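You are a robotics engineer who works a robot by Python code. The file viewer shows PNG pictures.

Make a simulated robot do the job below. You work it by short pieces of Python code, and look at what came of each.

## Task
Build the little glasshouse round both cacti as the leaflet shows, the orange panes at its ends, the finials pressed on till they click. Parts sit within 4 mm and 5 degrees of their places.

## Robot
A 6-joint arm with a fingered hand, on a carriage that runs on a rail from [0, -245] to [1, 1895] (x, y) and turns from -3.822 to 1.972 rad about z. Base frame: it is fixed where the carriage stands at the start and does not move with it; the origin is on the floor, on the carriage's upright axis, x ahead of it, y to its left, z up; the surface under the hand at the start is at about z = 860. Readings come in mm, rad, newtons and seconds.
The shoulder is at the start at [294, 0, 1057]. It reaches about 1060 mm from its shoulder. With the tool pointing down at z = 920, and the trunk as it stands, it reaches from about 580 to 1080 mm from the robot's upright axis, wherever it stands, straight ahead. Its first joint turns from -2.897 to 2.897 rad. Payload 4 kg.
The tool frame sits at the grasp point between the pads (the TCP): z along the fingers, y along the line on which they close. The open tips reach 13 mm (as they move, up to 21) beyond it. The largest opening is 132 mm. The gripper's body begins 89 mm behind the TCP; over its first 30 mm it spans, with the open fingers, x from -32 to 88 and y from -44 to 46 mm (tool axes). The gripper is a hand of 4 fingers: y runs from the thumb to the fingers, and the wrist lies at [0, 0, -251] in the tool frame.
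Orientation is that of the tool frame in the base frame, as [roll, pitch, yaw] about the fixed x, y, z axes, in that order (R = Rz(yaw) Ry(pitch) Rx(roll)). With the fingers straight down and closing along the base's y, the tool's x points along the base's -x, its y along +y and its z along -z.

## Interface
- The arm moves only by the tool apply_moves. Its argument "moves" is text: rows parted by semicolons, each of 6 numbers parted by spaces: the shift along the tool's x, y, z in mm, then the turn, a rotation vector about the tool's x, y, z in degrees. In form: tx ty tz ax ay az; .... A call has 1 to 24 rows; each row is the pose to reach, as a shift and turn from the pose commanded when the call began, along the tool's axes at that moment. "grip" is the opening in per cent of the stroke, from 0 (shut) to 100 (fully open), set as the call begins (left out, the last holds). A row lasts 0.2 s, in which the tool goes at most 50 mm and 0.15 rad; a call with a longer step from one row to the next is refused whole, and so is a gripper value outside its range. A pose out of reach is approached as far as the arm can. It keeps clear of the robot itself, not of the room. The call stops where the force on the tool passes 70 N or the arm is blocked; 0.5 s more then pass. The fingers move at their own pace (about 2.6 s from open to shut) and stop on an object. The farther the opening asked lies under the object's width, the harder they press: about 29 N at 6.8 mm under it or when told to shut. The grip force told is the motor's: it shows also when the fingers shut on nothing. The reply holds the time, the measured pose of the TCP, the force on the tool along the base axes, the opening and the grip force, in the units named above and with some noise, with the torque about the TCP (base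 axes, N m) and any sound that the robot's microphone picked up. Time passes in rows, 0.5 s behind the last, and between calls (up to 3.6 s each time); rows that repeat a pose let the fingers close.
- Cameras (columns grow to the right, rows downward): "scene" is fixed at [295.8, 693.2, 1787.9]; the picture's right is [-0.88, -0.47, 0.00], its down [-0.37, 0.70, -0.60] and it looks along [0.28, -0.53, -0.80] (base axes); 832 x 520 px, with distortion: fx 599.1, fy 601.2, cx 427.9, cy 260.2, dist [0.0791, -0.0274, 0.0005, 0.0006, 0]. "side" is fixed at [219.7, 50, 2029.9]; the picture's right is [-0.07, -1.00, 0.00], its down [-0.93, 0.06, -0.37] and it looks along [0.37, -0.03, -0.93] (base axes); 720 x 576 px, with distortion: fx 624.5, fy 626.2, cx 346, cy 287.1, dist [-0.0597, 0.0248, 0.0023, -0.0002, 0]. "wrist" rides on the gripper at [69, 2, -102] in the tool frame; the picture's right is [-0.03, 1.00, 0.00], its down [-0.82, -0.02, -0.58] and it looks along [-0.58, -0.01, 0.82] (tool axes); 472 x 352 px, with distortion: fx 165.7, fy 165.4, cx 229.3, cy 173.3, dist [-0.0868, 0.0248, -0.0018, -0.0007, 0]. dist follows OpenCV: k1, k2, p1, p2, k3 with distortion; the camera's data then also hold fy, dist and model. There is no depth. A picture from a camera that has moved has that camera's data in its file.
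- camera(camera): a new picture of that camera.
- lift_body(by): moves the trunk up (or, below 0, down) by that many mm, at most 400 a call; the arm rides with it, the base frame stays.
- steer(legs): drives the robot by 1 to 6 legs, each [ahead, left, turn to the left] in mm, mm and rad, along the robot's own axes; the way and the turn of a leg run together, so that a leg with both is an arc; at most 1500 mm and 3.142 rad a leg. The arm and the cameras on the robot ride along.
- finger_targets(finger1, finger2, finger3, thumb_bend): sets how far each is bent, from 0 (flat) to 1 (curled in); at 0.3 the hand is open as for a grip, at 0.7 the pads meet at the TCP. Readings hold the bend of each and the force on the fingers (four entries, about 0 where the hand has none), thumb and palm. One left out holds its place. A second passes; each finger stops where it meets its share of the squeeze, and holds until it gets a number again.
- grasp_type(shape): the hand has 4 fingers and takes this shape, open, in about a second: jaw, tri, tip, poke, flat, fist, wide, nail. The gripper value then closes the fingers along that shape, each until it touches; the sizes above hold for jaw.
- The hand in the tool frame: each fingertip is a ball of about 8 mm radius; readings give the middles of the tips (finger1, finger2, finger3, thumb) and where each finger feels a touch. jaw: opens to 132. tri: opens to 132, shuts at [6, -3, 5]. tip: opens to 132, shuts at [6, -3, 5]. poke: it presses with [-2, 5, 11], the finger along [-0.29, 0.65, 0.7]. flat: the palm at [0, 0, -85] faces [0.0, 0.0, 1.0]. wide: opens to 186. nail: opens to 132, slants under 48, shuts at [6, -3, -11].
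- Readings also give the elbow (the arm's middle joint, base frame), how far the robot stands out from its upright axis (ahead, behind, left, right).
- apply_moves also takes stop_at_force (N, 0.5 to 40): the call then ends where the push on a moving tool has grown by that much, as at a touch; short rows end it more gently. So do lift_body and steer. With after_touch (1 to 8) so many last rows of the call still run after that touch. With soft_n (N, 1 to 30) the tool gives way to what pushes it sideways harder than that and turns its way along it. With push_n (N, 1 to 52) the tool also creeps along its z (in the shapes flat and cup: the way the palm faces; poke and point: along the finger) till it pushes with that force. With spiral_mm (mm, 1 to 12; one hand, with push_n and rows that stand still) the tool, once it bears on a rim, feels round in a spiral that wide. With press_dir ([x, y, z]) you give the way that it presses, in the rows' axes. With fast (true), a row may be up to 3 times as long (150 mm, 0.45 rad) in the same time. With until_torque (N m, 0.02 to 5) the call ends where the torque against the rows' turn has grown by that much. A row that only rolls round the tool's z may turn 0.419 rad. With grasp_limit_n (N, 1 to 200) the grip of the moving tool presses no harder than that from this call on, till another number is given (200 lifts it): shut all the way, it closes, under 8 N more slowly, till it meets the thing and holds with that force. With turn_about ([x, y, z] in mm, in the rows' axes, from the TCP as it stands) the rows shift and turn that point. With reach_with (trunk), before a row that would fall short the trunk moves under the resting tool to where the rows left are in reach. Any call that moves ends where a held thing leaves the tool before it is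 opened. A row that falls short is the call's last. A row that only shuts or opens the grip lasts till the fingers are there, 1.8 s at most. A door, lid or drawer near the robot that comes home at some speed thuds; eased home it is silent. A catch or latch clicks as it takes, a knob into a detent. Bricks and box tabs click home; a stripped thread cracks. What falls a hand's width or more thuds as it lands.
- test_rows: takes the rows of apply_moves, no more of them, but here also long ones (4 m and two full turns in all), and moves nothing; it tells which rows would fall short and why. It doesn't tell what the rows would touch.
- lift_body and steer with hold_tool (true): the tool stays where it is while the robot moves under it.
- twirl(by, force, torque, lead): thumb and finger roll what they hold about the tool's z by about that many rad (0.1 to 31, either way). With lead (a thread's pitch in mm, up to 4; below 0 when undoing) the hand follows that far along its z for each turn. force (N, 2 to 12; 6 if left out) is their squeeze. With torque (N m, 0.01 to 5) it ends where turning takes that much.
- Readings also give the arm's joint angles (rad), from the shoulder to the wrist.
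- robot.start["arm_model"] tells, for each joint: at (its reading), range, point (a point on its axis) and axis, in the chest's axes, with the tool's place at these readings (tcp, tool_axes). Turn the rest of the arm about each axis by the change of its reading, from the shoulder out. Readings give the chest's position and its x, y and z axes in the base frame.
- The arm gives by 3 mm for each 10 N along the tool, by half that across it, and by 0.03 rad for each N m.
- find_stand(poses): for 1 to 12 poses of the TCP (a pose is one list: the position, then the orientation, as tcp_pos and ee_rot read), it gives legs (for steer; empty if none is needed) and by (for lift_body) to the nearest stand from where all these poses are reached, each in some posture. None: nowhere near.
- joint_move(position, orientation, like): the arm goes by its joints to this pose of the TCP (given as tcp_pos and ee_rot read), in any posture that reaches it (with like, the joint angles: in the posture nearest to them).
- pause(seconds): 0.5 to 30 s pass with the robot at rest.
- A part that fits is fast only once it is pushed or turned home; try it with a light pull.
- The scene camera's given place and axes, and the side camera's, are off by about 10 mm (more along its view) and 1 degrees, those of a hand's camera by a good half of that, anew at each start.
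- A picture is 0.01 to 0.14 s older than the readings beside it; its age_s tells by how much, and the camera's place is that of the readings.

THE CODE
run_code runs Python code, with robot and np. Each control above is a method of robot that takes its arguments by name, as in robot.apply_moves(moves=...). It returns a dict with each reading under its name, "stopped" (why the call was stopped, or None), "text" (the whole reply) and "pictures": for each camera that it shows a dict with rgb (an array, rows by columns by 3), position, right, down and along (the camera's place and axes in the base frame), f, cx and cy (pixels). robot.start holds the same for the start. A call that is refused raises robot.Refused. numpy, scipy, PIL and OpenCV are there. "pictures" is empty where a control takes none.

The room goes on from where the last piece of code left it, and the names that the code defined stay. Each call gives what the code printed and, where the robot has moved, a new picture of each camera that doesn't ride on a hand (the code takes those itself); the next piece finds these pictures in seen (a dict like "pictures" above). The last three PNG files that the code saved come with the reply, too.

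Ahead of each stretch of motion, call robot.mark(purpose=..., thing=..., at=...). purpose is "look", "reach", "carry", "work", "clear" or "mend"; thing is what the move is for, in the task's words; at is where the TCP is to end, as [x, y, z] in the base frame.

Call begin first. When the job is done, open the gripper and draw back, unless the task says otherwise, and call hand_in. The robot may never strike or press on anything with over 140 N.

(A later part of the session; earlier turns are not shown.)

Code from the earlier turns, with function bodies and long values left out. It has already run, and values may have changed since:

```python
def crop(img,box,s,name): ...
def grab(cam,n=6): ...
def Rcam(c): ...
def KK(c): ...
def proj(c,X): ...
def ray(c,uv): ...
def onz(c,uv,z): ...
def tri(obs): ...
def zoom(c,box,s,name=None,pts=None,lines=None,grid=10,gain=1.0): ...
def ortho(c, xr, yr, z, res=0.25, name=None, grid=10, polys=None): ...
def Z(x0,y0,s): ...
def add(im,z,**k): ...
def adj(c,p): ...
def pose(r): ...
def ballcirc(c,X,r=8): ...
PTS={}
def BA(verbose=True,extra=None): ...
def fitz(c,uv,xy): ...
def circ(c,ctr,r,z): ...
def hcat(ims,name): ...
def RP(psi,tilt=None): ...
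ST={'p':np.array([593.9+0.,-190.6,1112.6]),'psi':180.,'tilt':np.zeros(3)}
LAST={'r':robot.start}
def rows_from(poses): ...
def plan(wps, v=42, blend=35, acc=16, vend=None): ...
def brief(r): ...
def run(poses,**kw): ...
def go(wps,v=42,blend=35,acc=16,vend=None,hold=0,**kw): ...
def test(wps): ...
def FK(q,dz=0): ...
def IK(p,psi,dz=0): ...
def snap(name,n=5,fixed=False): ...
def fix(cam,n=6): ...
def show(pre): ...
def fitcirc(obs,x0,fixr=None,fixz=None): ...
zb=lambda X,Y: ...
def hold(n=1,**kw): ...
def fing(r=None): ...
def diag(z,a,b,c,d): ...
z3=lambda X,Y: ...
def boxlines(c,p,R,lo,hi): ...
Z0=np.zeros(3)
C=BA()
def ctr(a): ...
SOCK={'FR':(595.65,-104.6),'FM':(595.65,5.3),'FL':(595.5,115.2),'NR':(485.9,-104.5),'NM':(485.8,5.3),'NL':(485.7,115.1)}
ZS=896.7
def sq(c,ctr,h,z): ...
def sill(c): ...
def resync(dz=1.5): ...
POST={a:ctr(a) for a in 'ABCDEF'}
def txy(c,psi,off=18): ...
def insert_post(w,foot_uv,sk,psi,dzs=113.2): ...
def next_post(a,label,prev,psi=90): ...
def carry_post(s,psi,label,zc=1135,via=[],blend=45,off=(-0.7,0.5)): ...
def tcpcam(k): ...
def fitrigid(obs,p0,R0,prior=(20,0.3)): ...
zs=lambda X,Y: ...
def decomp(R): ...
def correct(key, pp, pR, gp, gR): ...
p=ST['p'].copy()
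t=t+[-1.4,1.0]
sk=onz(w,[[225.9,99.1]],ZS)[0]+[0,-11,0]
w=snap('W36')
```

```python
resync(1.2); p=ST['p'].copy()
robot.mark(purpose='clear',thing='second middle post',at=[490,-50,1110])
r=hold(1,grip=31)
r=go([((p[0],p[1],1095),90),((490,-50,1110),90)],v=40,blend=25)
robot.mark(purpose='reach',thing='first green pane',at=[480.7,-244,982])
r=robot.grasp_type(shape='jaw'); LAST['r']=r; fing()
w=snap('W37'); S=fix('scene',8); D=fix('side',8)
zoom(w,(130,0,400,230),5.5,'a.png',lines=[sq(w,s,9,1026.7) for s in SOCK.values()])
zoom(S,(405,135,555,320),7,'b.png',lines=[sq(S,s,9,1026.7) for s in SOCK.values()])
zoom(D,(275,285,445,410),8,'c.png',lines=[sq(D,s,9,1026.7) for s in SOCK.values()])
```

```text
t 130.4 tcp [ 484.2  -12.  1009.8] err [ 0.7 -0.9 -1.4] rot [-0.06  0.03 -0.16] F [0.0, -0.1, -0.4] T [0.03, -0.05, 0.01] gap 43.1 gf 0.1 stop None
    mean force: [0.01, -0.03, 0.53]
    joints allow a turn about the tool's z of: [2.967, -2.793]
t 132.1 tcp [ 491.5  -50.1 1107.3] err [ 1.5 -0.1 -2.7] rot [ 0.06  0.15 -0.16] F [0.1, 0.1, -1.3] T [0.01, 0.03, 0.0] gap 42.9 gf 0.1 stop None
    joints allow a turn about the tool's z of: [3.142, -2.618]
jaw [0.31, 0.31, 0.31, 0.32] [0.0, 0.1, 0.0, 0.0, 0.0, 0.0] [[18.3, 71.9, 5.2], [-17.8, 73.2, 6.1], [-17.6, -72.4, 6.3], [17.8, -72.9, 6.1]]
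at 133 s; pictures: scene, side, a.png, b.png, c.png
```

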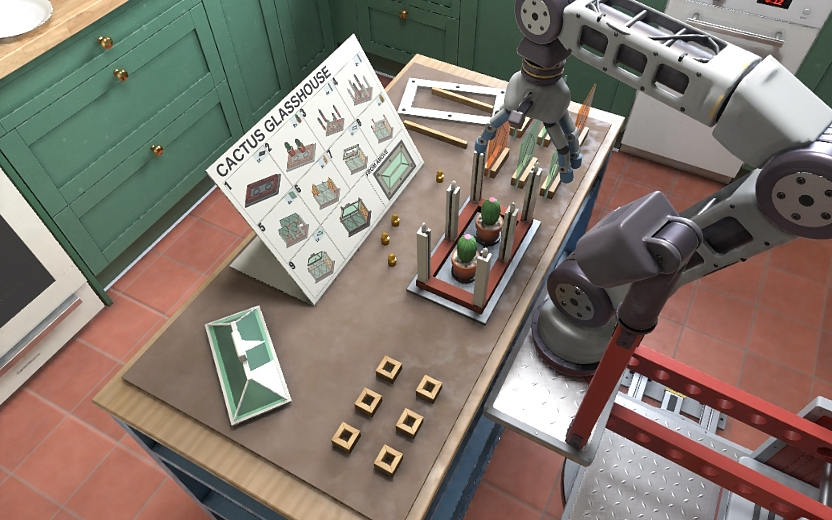

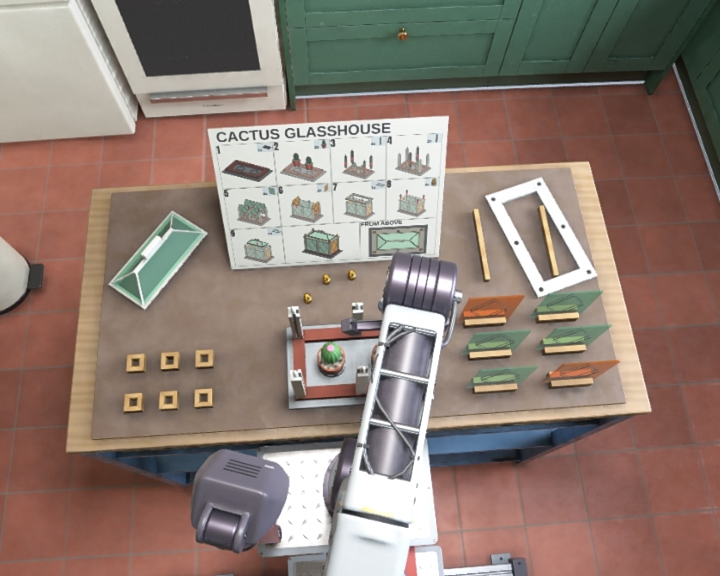

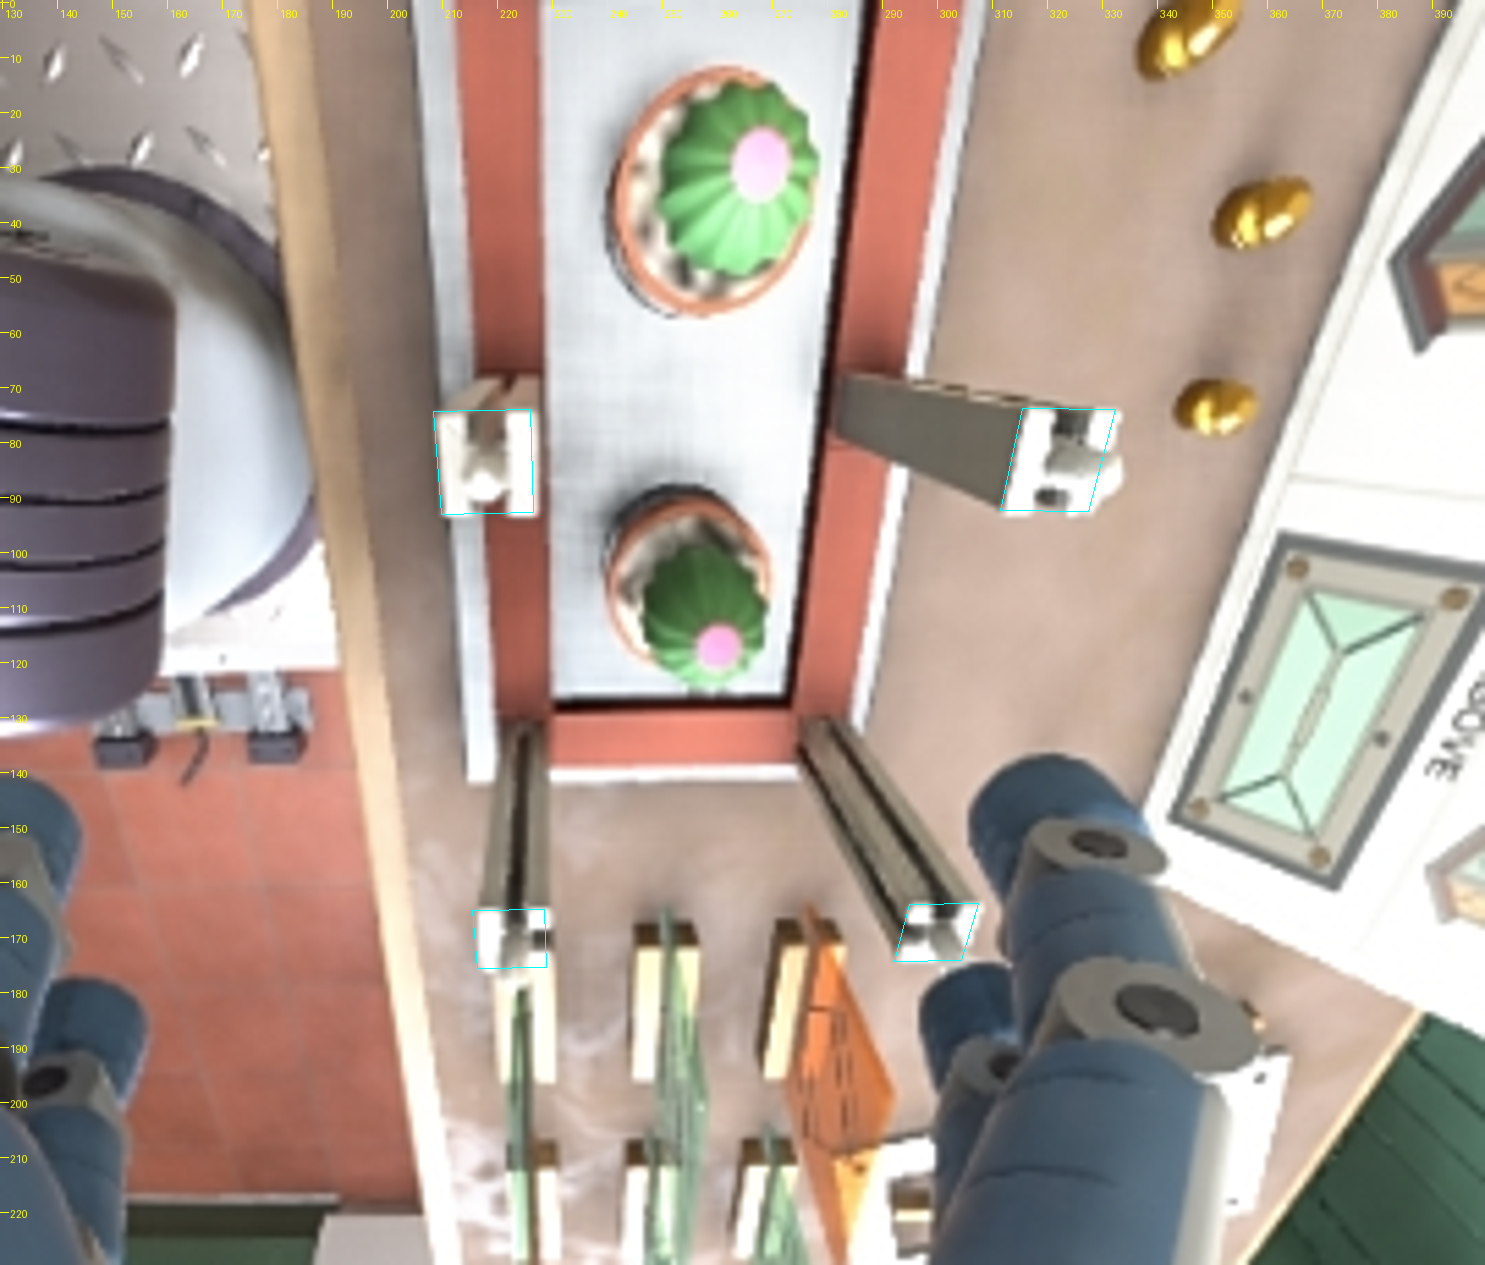

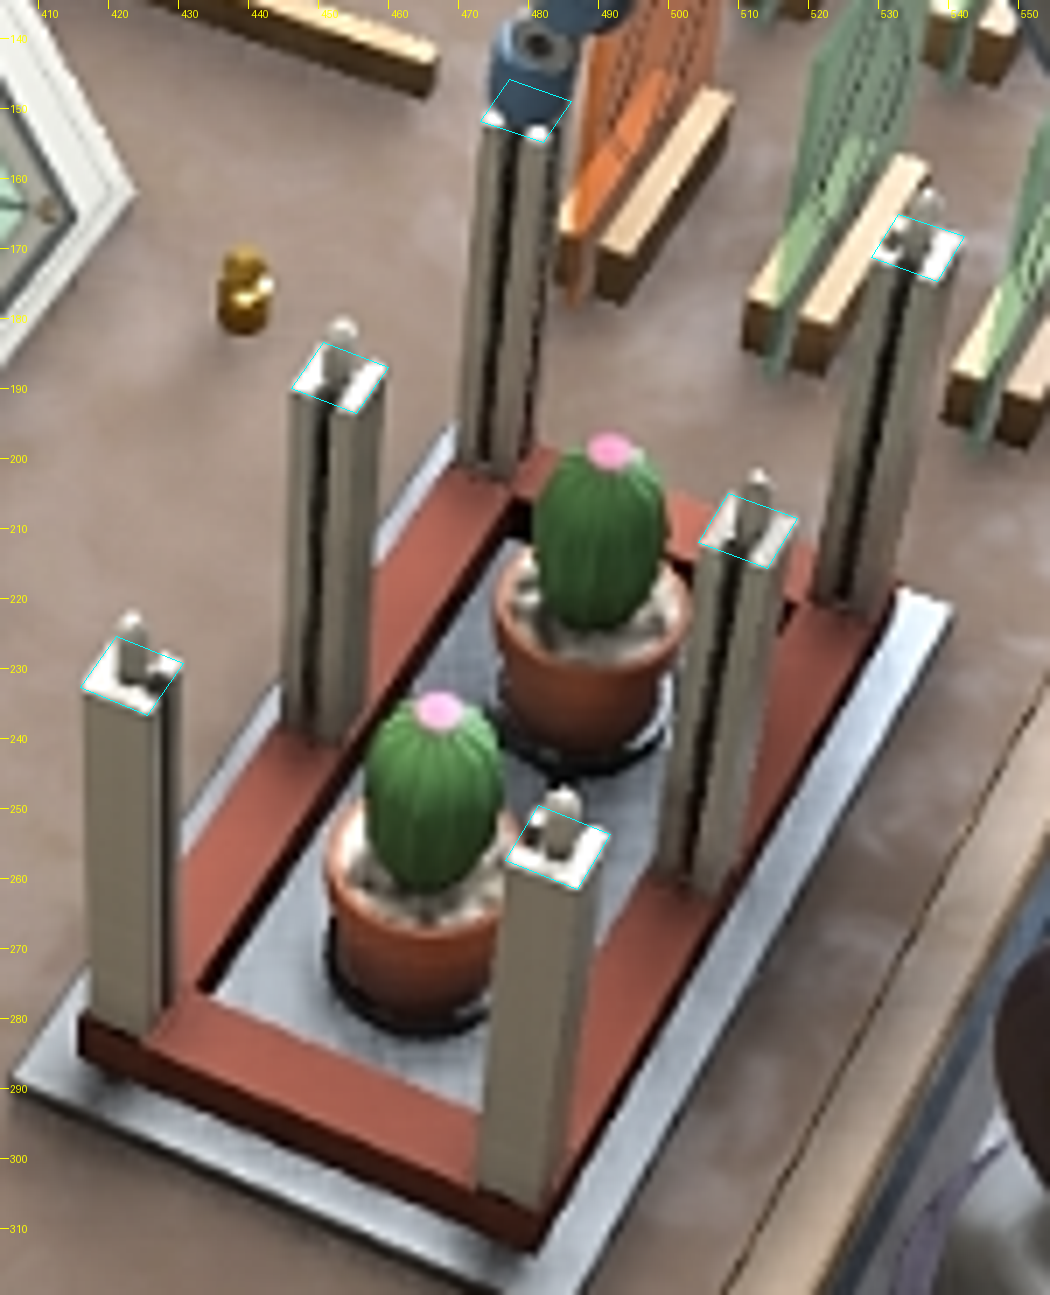

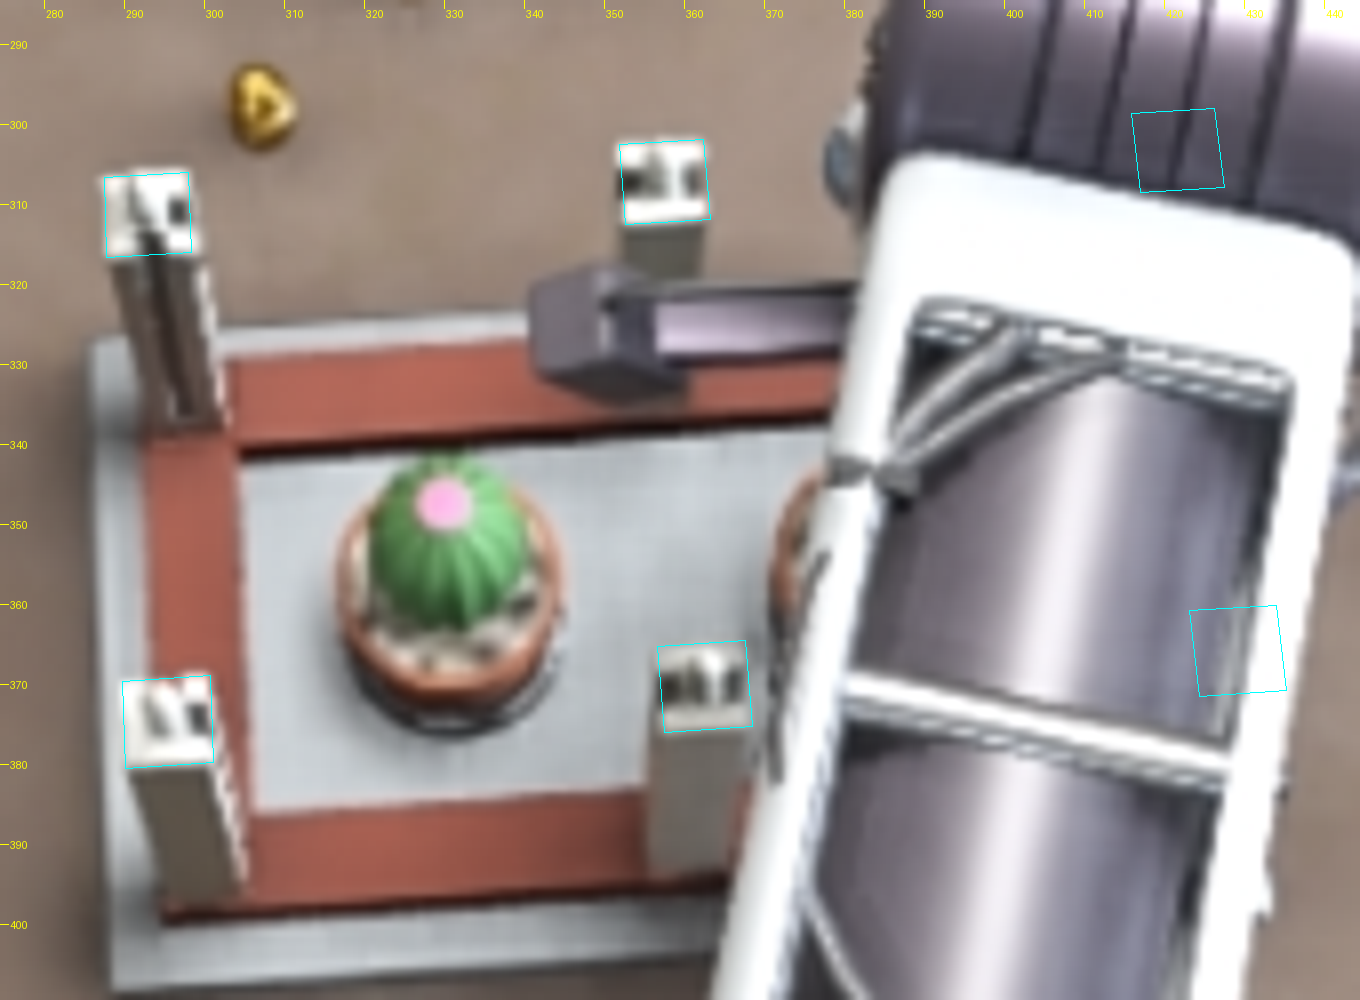

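```python
OFF=np.array([1.4,-0.8,-2.0])   # where the tool really is, less the commanded place
r=go([((479.4,-243,1100),90),((479.4,-243,1020),90)],v=30,blend=35,acc=12,vend=9,grip=22)
w=snap('W38'); fing()
zoom(w,(170,60,340,290),6,'a.png',pts=proj(w,[PTS[n] for n in PTS if n[0]=='g']))
```

```text
t 136.0 tcp [ 480.  -244.9 1017.6] err [ 0.6 -1.9 -2.4] rot [-0.06  0.03 -0.16] F [-0.8, 0.1, -0.3] T [0.0, 0.03, -0.02] gap 30.2 gf 0.1 stop None
    joints allow a turn about the tool's z of: [3.84, -1.92]
jaw [0.61, 0.62, 0.62, 0.61] [0.1, 0.1, 0.0, 0.0, 0.0, 0.0] [[18.2, 23.7, 4.9], [-17.8, 21.7, 4.8], [-18.2, -22.0, 4.0], [18.3, -22.6, 5.7]]
at 136 s; pictures: scene, side, a.png
```

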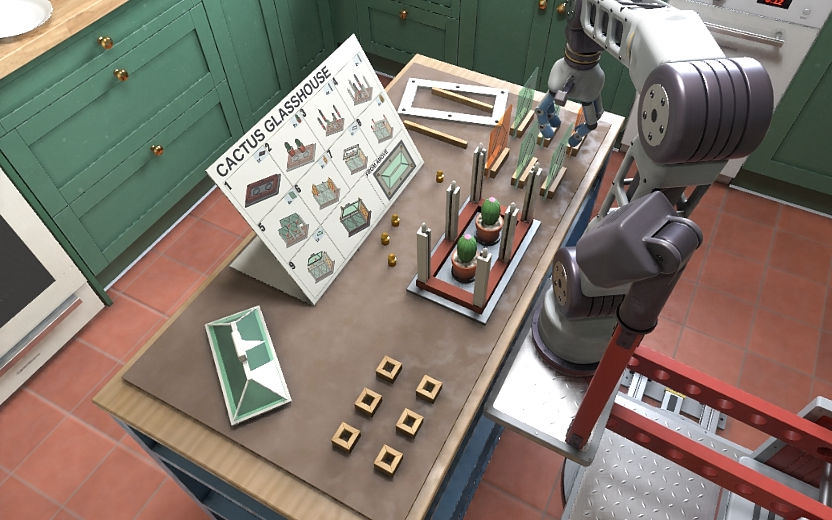

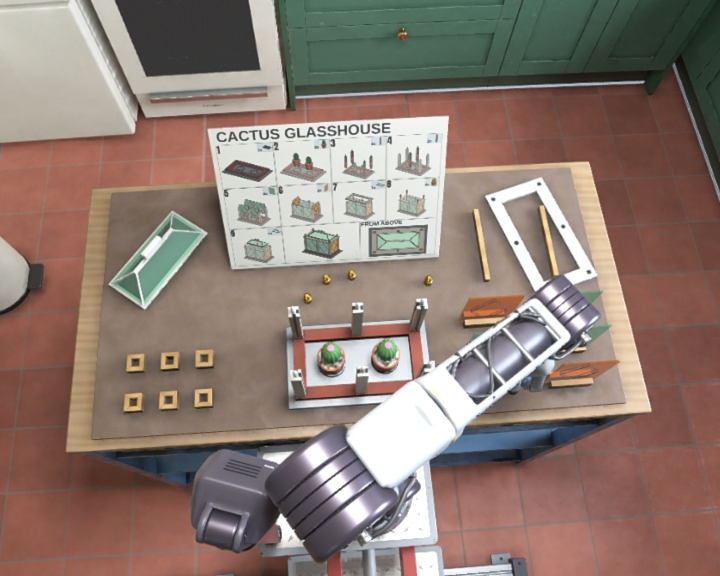

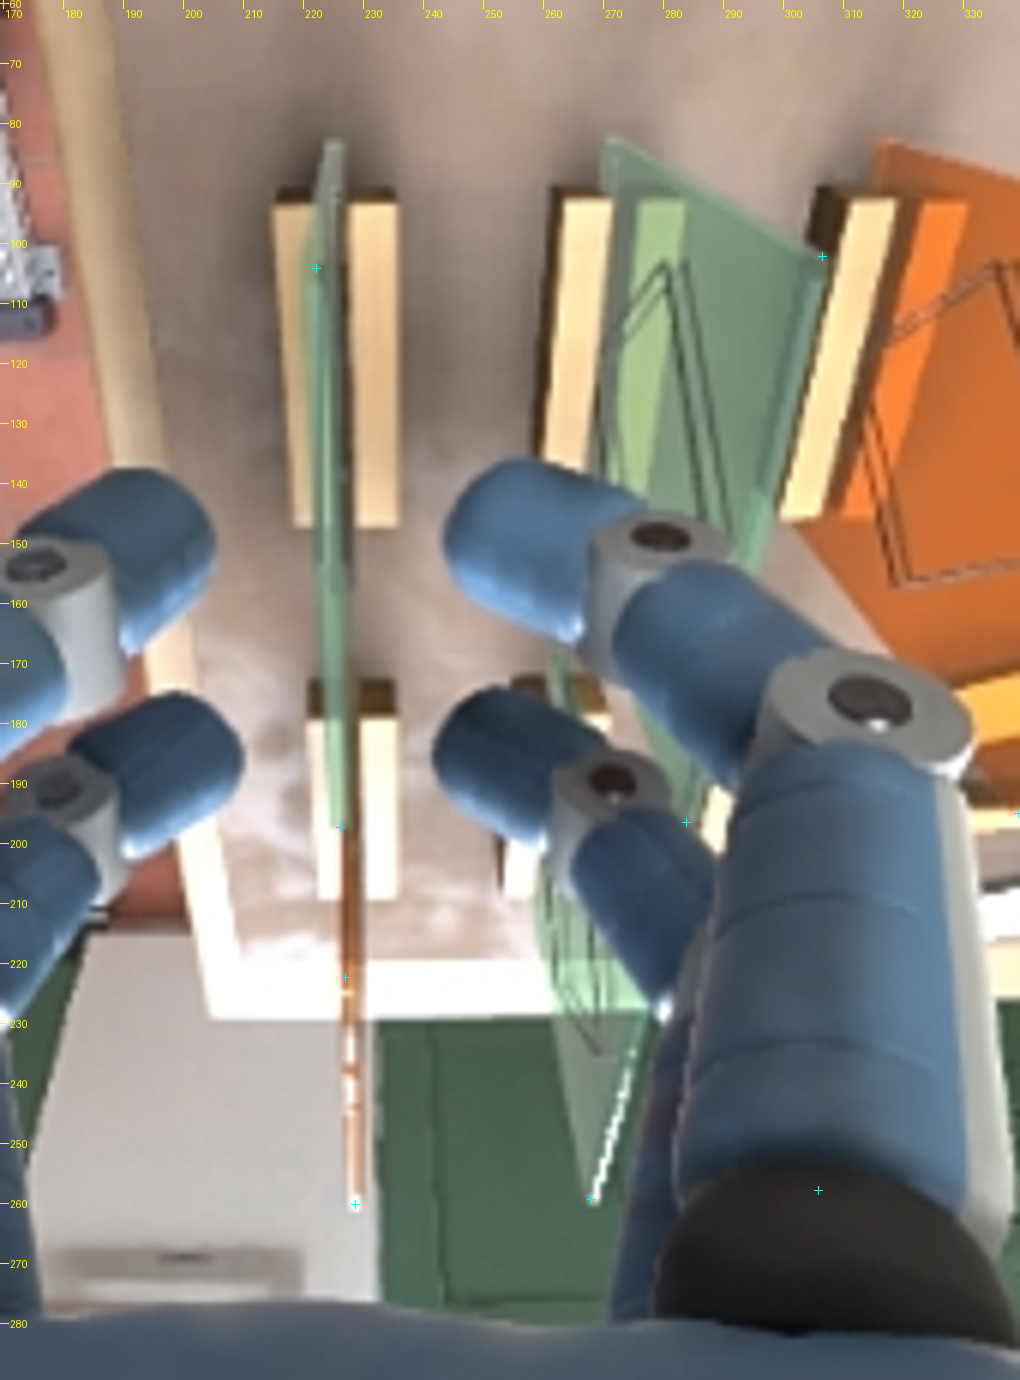

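```python
r=go([((479.4,-243.2,984),90)],v=15,acc=10,vend=6)
snap('W39',3)
r=hold(5,grip=0,grasp_limit_n=20); fing()
w=snap('W40'); hcat([zoom(C['W39'],(190,65,260,235),6,grid=5),zoom(w,(190,65,260,235),6,grid=5)],'a.png')
```

```text
t 137.2 tcp [ 480.7 -245.3  982. ] err [ 1.3 -2.1 -2. ] rot [-0.06  0.15 -0.16] F [-0.9, 0.3, 0.2] T [0.02, -0.02, -0.02] gap 30.0 gf 0.1 stop None
    joints allow a turn about the tool's z of: [3.84, -1.92]
t 139.5 tcp [ 480.6 -245.2  981.7] err [ 1.2 -2.  -2.3] rot [-0.   -0.03 -0.1 ] F [-0.2, 0.9, -0.8] T [0.05, -0.04, 0.06] gap 0.2 gf 20.3 stop None
    mean force: [-0.17, 0.05, 0.06]
    touch: [[17.7, 2.8, 4.1], [-17.2, 2.2, 5.0], [-18.1, -2.1, 4.7], [18.4, -0.6, 5.2]]
    joints allow a turn about the tool's z of: [3.84, -1.92]
jaw [0.7, 0.71, 0.71, 0.71] [17.2, 18.6, 17.2, 0.1, 18.8, 0.0] [[18.1, 7.9, 4.6], [-18.3, 7.1, 4.9], [-17.7, -6.7, 4.6], [18.0, -5.8, 4.0]]
at 140 s; pictures: scene, side, a.png
```

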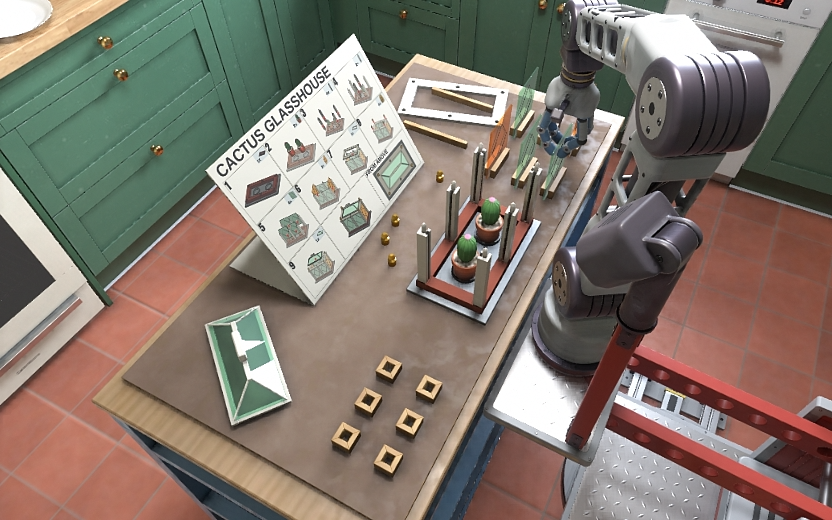

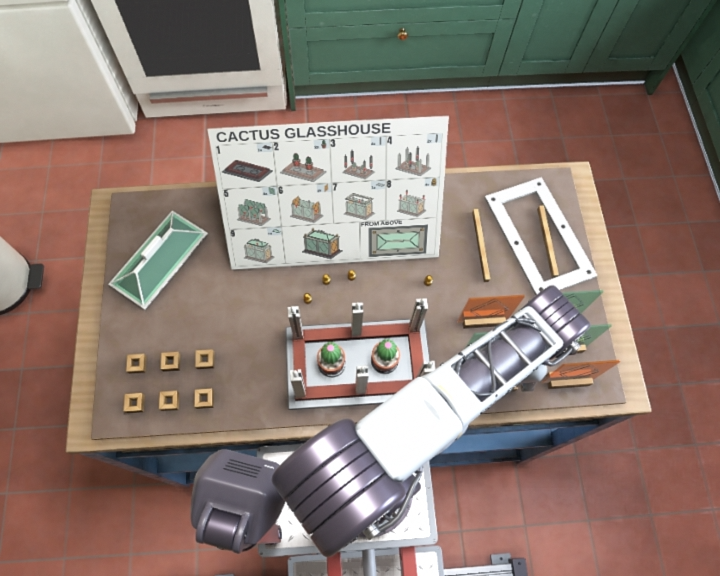

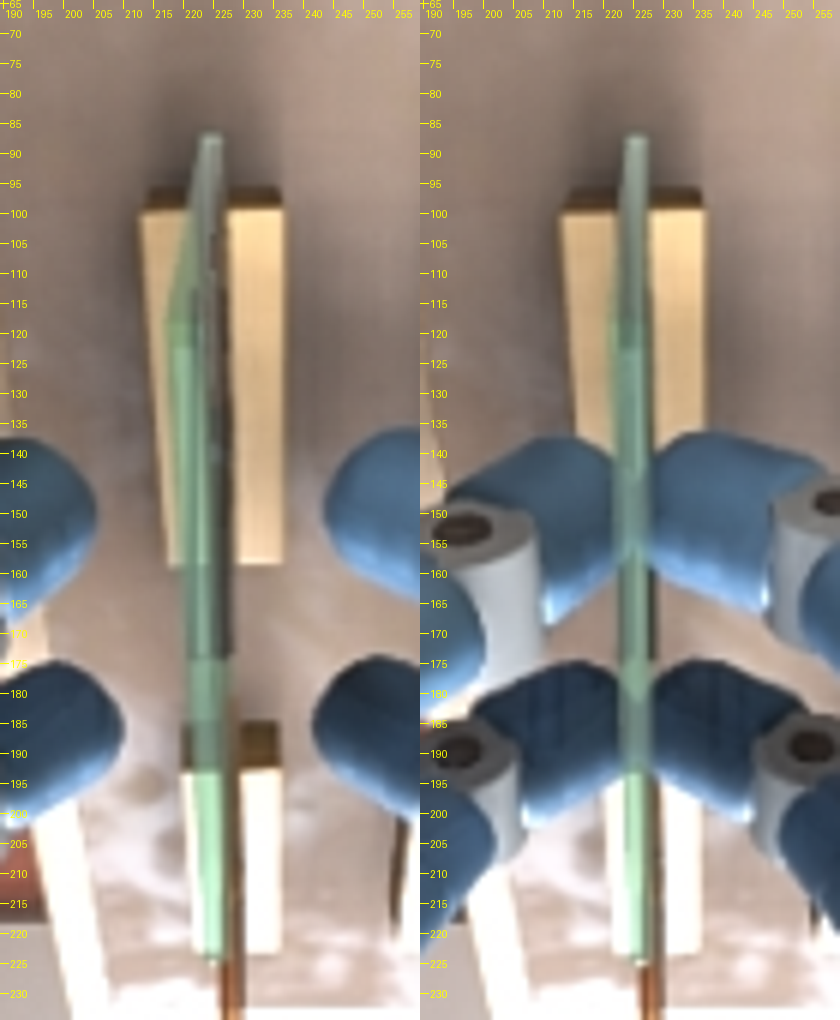

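```python
def bay(a,b): return (np.array(SOCK[a])+np.array(SOCK[b]))/2
def carry_pane(a,b,psi,label,via=[],zh=1168):
    p=ST['p'].copy(); t=bay(a,b)
    robot.mark(purpose='carry',thing=label,at=[t[0],t[1],1012]); t=t-OFF[:2]
    r=go([((p[0],p[1],1190),ST['psi'])]+via+[((t[0],t[1],1190),psi),((t[0],t[1],zh),psi)],v=42,blend=45,acc=9,vend=8,hold=1); fing(); return r
def tops(c): return [sq(c,s,9,1026.7) for s in SOCK.values()]
r=carry_pane('NR','NM',90,'first green pane')
w=snap('W41'); S=fix('scene')
hcat([zoom(C['W40'],(205,65,245,235),6,grid=5),zoom(w,(200,65,250,235),6,grid=5),zoom(w,(205,70,245,130),15,grid=5,lines=tops(w))],'a.png')
zoom(S,(480,90,580,230),8,'b.png')
```

```text
t 142.8 tcp [ 485.7  -49.3 1165.7] err [ 1.2 -0.5 -2.3] rot [-0.11  0.03 -0.22] F [-0.2, 0.3, -1.9] T [-0.01, -0.02, 0.03] gap 0.2 gf 19.9 stop None
    touch: [[19.0, 2.9, 4.0], [-18.5, 2.2, 4.2], [-19.0, -0.8, 4.1], [18.6, -1.0, 3.4]]
    joints allow a turn about the tool's z of: [3.142, -2.618]
jaw [0.7, 0.71, 0.71, 0.71] [17.2, 18.3, 17.8, 0.1, 17.7, 0.0] [[18.1, 7.9, 4.6], [-17.9, 6.6, 4.5], [-18.0, -6.6, 4.8], [19.1, -5.9, 4.0]]
at 143 s; pictures: scene, side, a.png, b.png
```

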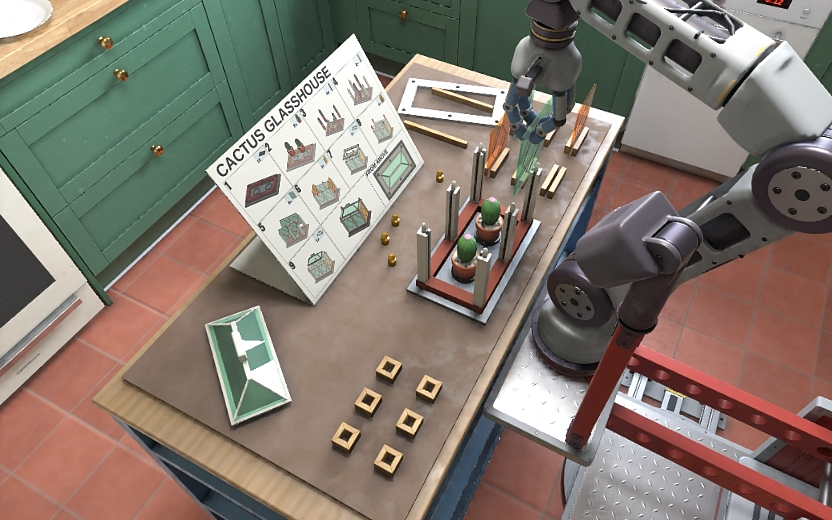

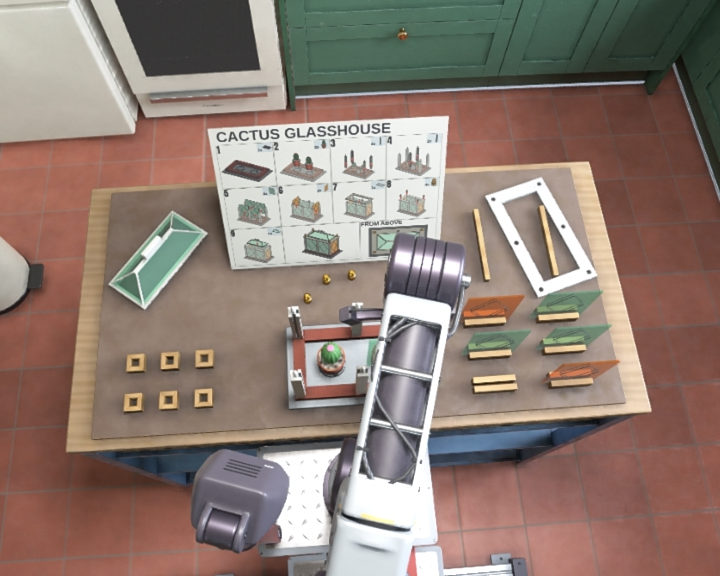

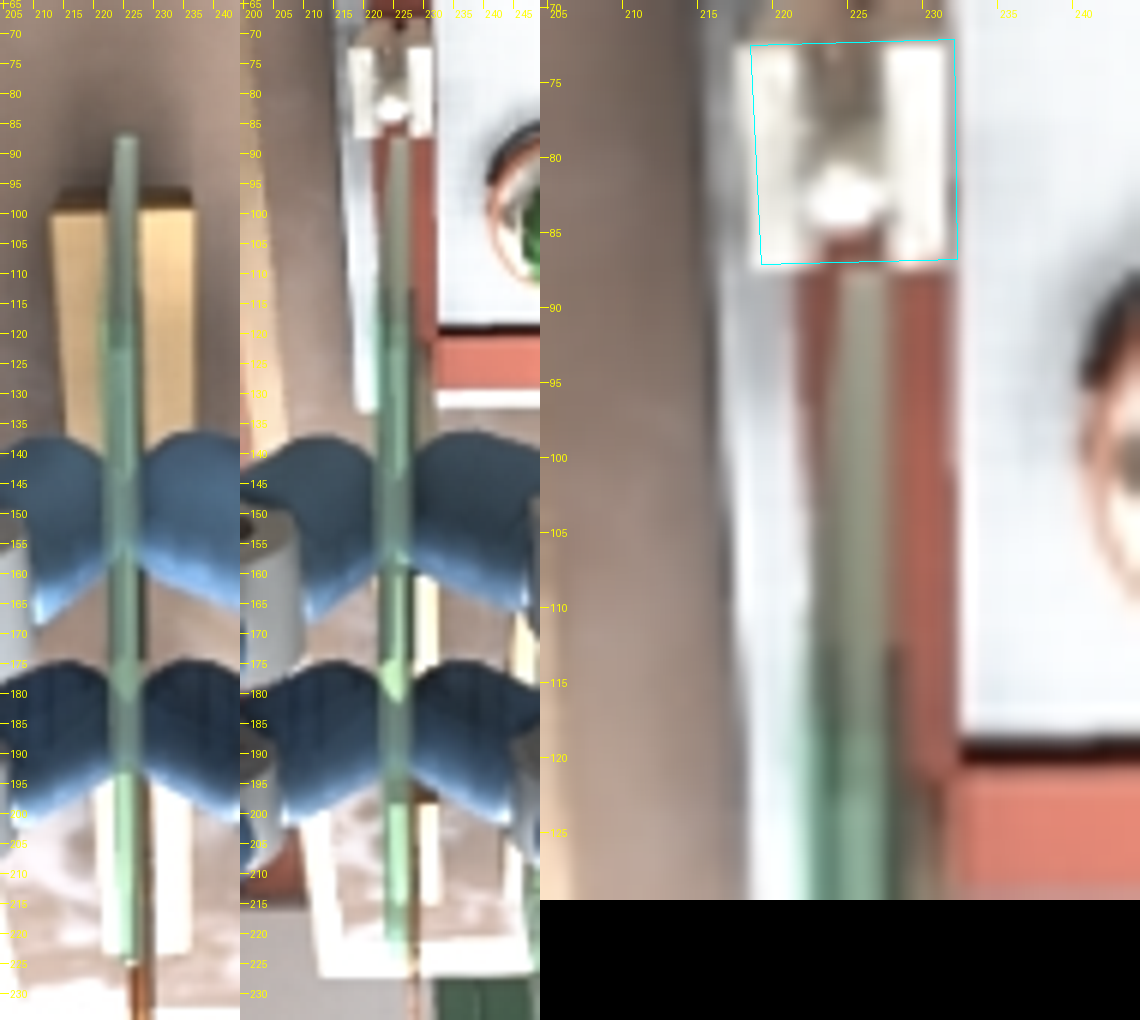

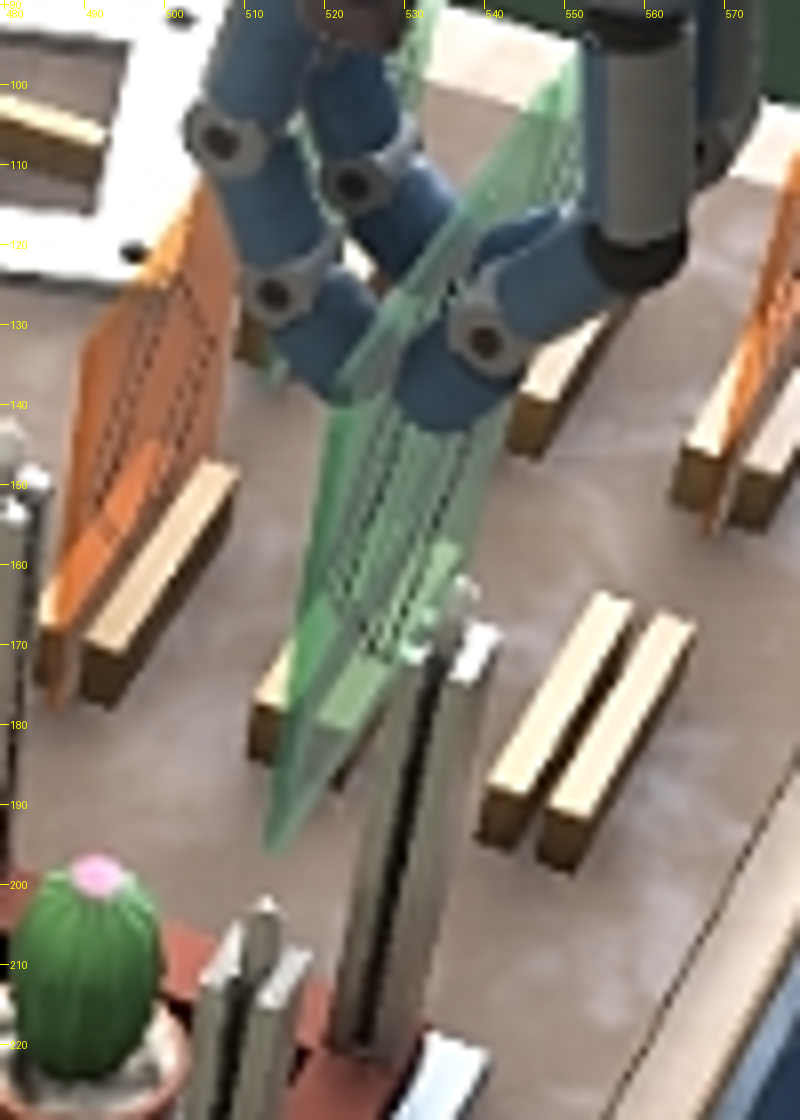

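```python
def panecheck(key,corner_uv,post_uvs,psi,drop=115.5):
    w=C[key]; a=np.radians(psi); ux=np.array([np.cos(a),np.sin(a),0])
    zc=tcpcam(key)[0][2]-drop
    cor=onz(w,[corner_uv],zc)[0]; P=onz(w,post_uvs,1026.7+tcpcam(key)[0][2]-(ST['p'][2]+OFF[2])); pc=P.mean(0)
    d=(pc-5*ux-cor)[:2]; print('corner',cor.round(1),'post',P.round(1).tolist(),'shift',d.round(2)); return d
print(onz(C['W39'],[[224.6,86.8]],866.5),onz(C['W39'],[[220.2,118]],994),onz(C['W39'],[[224.6,224]],994))
d=panecheck('W41',(226.2,87.3),[(217.7,72.4),(231.7,72.3),(231.8,87.2),(218.7,87.3)],90)
```

```text
[[ 479.0402146  -193.53705335  866.5       ]] [[ 479.59163796 -193.75707496  994.        ]] [[ 478.39755273 -293.54457215  994.        ]]
corner [ 4.8680e+02 -8.0000e-01  1.0511e+03] post [[475.7, 14.5, 1027.3], [494.2, 14.2, 1027.3], [494.0, -4.1, 1027.3], [476.0, -3.8, 1027.3]] shift [-1.84  1.  ]
at 143 s; pictures: none, as the robot has not moved
```

```python
def slide_pane(d,end=(0,0),zend=1010,f=5):
    p=ST['p'].copy(); a=p[:2]+d; b=p[:2]+np.array(end)
    zs=[1164,1158,1152,1146,1141,1136]; P=[(np.r_[a,z],ST['psi'],ST['tilt'].copy()) for z in zs]
    for z in list(np.linspace(1126,1026,11))+[1021,1017,1013.5,zend]:
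        k=min(1,(1136-z)/120); P.append((np.r_[a+(b-a)*k,z],ST['psi'],ST['tilt'].copy()))
    r=run(P,stop_at_force=f); fing(); return r
r=slide_pane(np.array([-1.8,1.0]),end=(-0.5,0.8))
w=snap('W42'); S=fix('scene')
hcat([zoom(w,(190,65,260,245),6,grid=5),zoom(S,(480,140,560,275),8)],'a.png')
```

```text
t 149.7 tcp [ 484.   -49.1 1009.1] err [ 0.  -1.1 -0.9] rot [-0.06  0.03  0.01] F [0.1, 0.4, 0.9] T [0.03, 0.01, 0.16] gap 0.4 gf 20.4 stop None
    touch: [[18.0, 2.8, 3.9], [-17.8, 2.3, 3.5], [-18.8, -2.3, 5.4], [18.0, -1.3, 3.7]]
    joints allow a turn about the tool's z of: [3.142, -2.618]
jaw [0.7, 0.71, 0.71, 0.71] [16.2, 20.8, 16.9, 0.1, 20.3, 0.1] [[18.1, 7.9, 4.6], [-17.9, 6.6, 4.5], [-18.0, -6.6, 4.8], [19.1, -5.9, 4.0]]
at 150 s; pictures: scene, side, a.png
```

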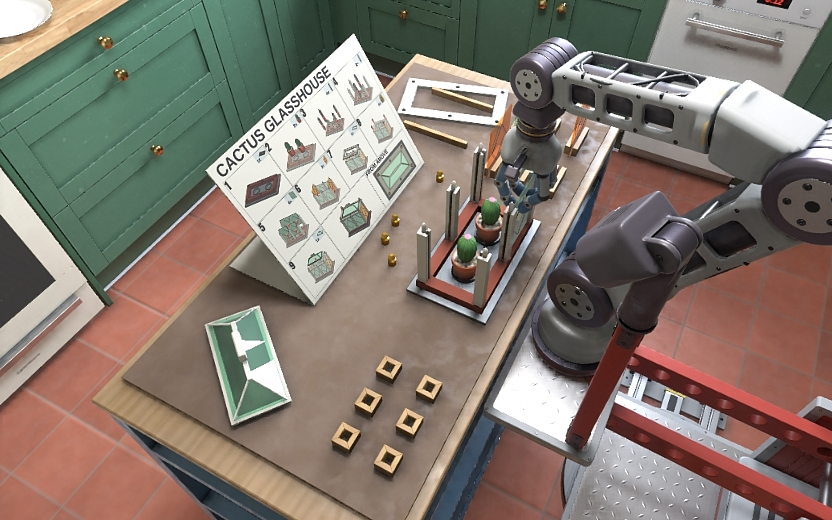

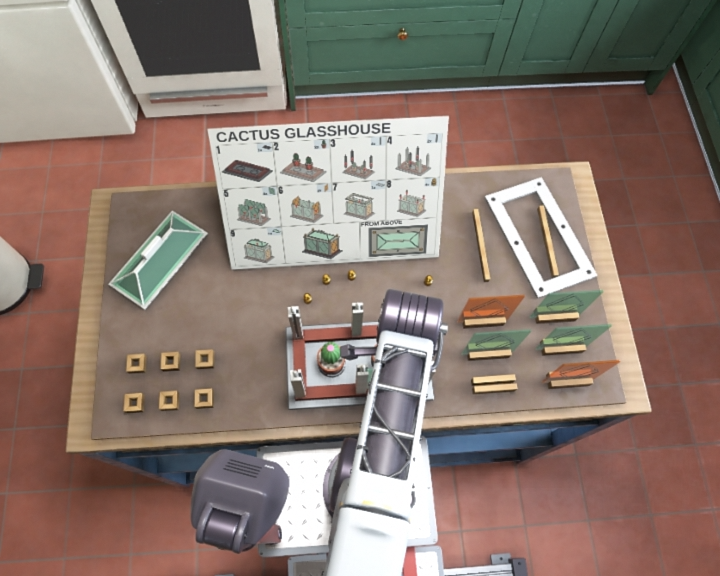

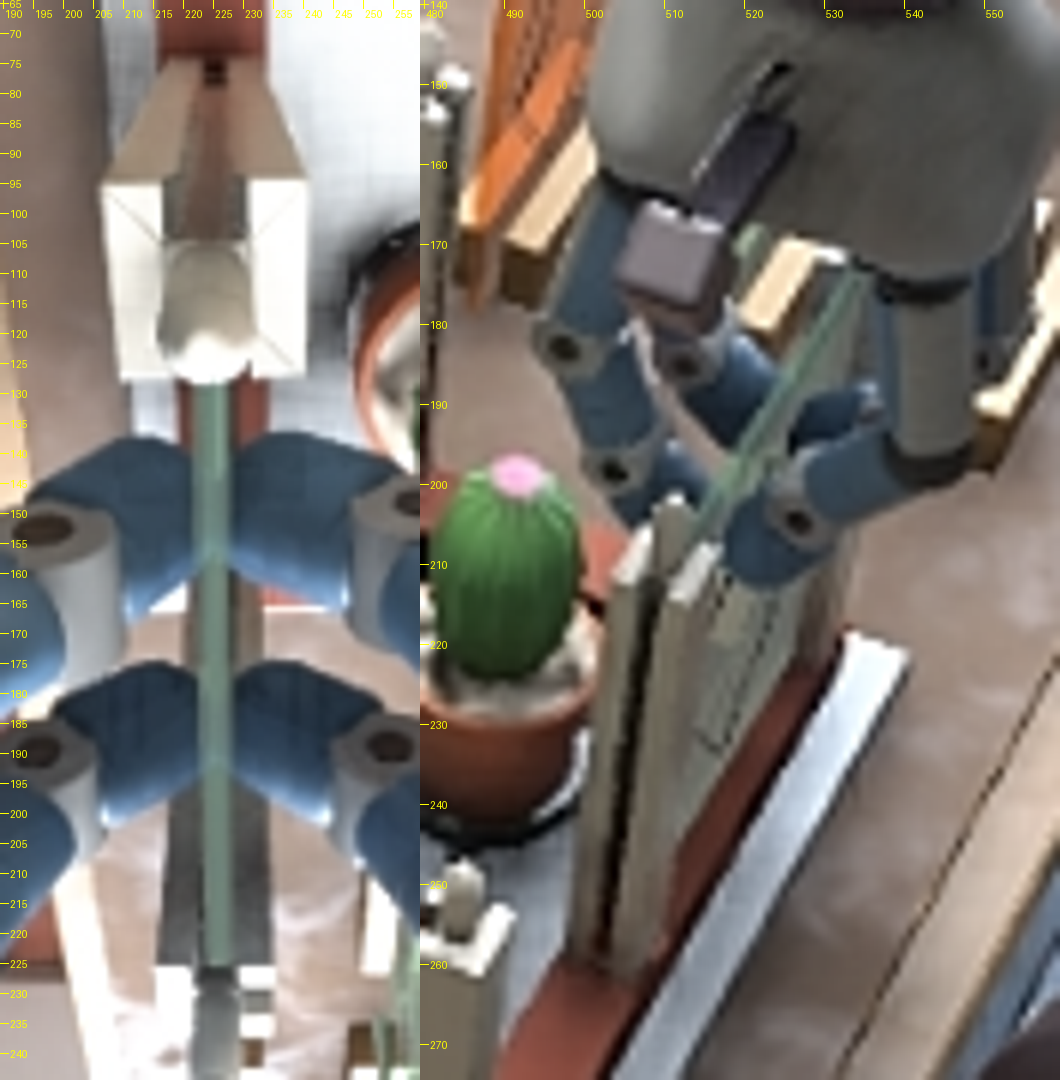

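```python
PANE={'G1':(545.6,-244.0),'G3':(609.8,-389.0),'G4':(545.4,-389.0),'O1':(610.5,-244.0),'O2':(480.2,-388.8)}
def next_pane(k,label,prev,psi=90):
    p=ST['p'].copy()
    robot.mark(purpose='clear',thing=prev,at=[p[0],p[1],1095])
    hold(1,grip=22)
    t=np.array(PANE[k]); robot.mark(purpose='reach',thing=label,at=[t[0],t[1],982]); t=t-OFF[:2]
    return go([((p[0],p[1],1100),ST['psi']),((t[0],t[1],1100),psi),((t[0],t[1],984),psi)],v=42,blend=28,vend=7)
r=next_pane('G1','second green pane','first green pane')
w=snap('W43'); D=fix('side'); hcat([zoom(C['W39'],(190,65,260,235),6,grid=5),zoom(w,(190,65,260,235),6,grid=5),zoom(D,(340,290,445,410),7)],'a.png')
```

```text
t 151.0 tcp [ 485.8  -48.4 1007.9] err [ 1.8 -0.4 -2.1] rot [-0.11  0.09 -0.1 ] F [-0.1, 0.7, 0.9] T [-0.01, 0.0, -0.01] gap 27.7 gf 0.0 stop None
    mean force: [0.19, 0.15, 1.71]
    joints allow a turn about the tool's z of: [3.142, -2.618]
t 154.3 tcp [ 545.6 -243.3  981.8] err [ 1.4 -0.1 -2.2] rot [ 0.    0.09 -0.1 ] F [-0.3, -0.1, -0.1] T [0.03, 0.02, 0.01] gap 28.4 gf 0.0 stop None
    joints allow a turn about the tool's z of: [3.84, -2.094]
at 154 s; pictures: scene, side, a.png
```

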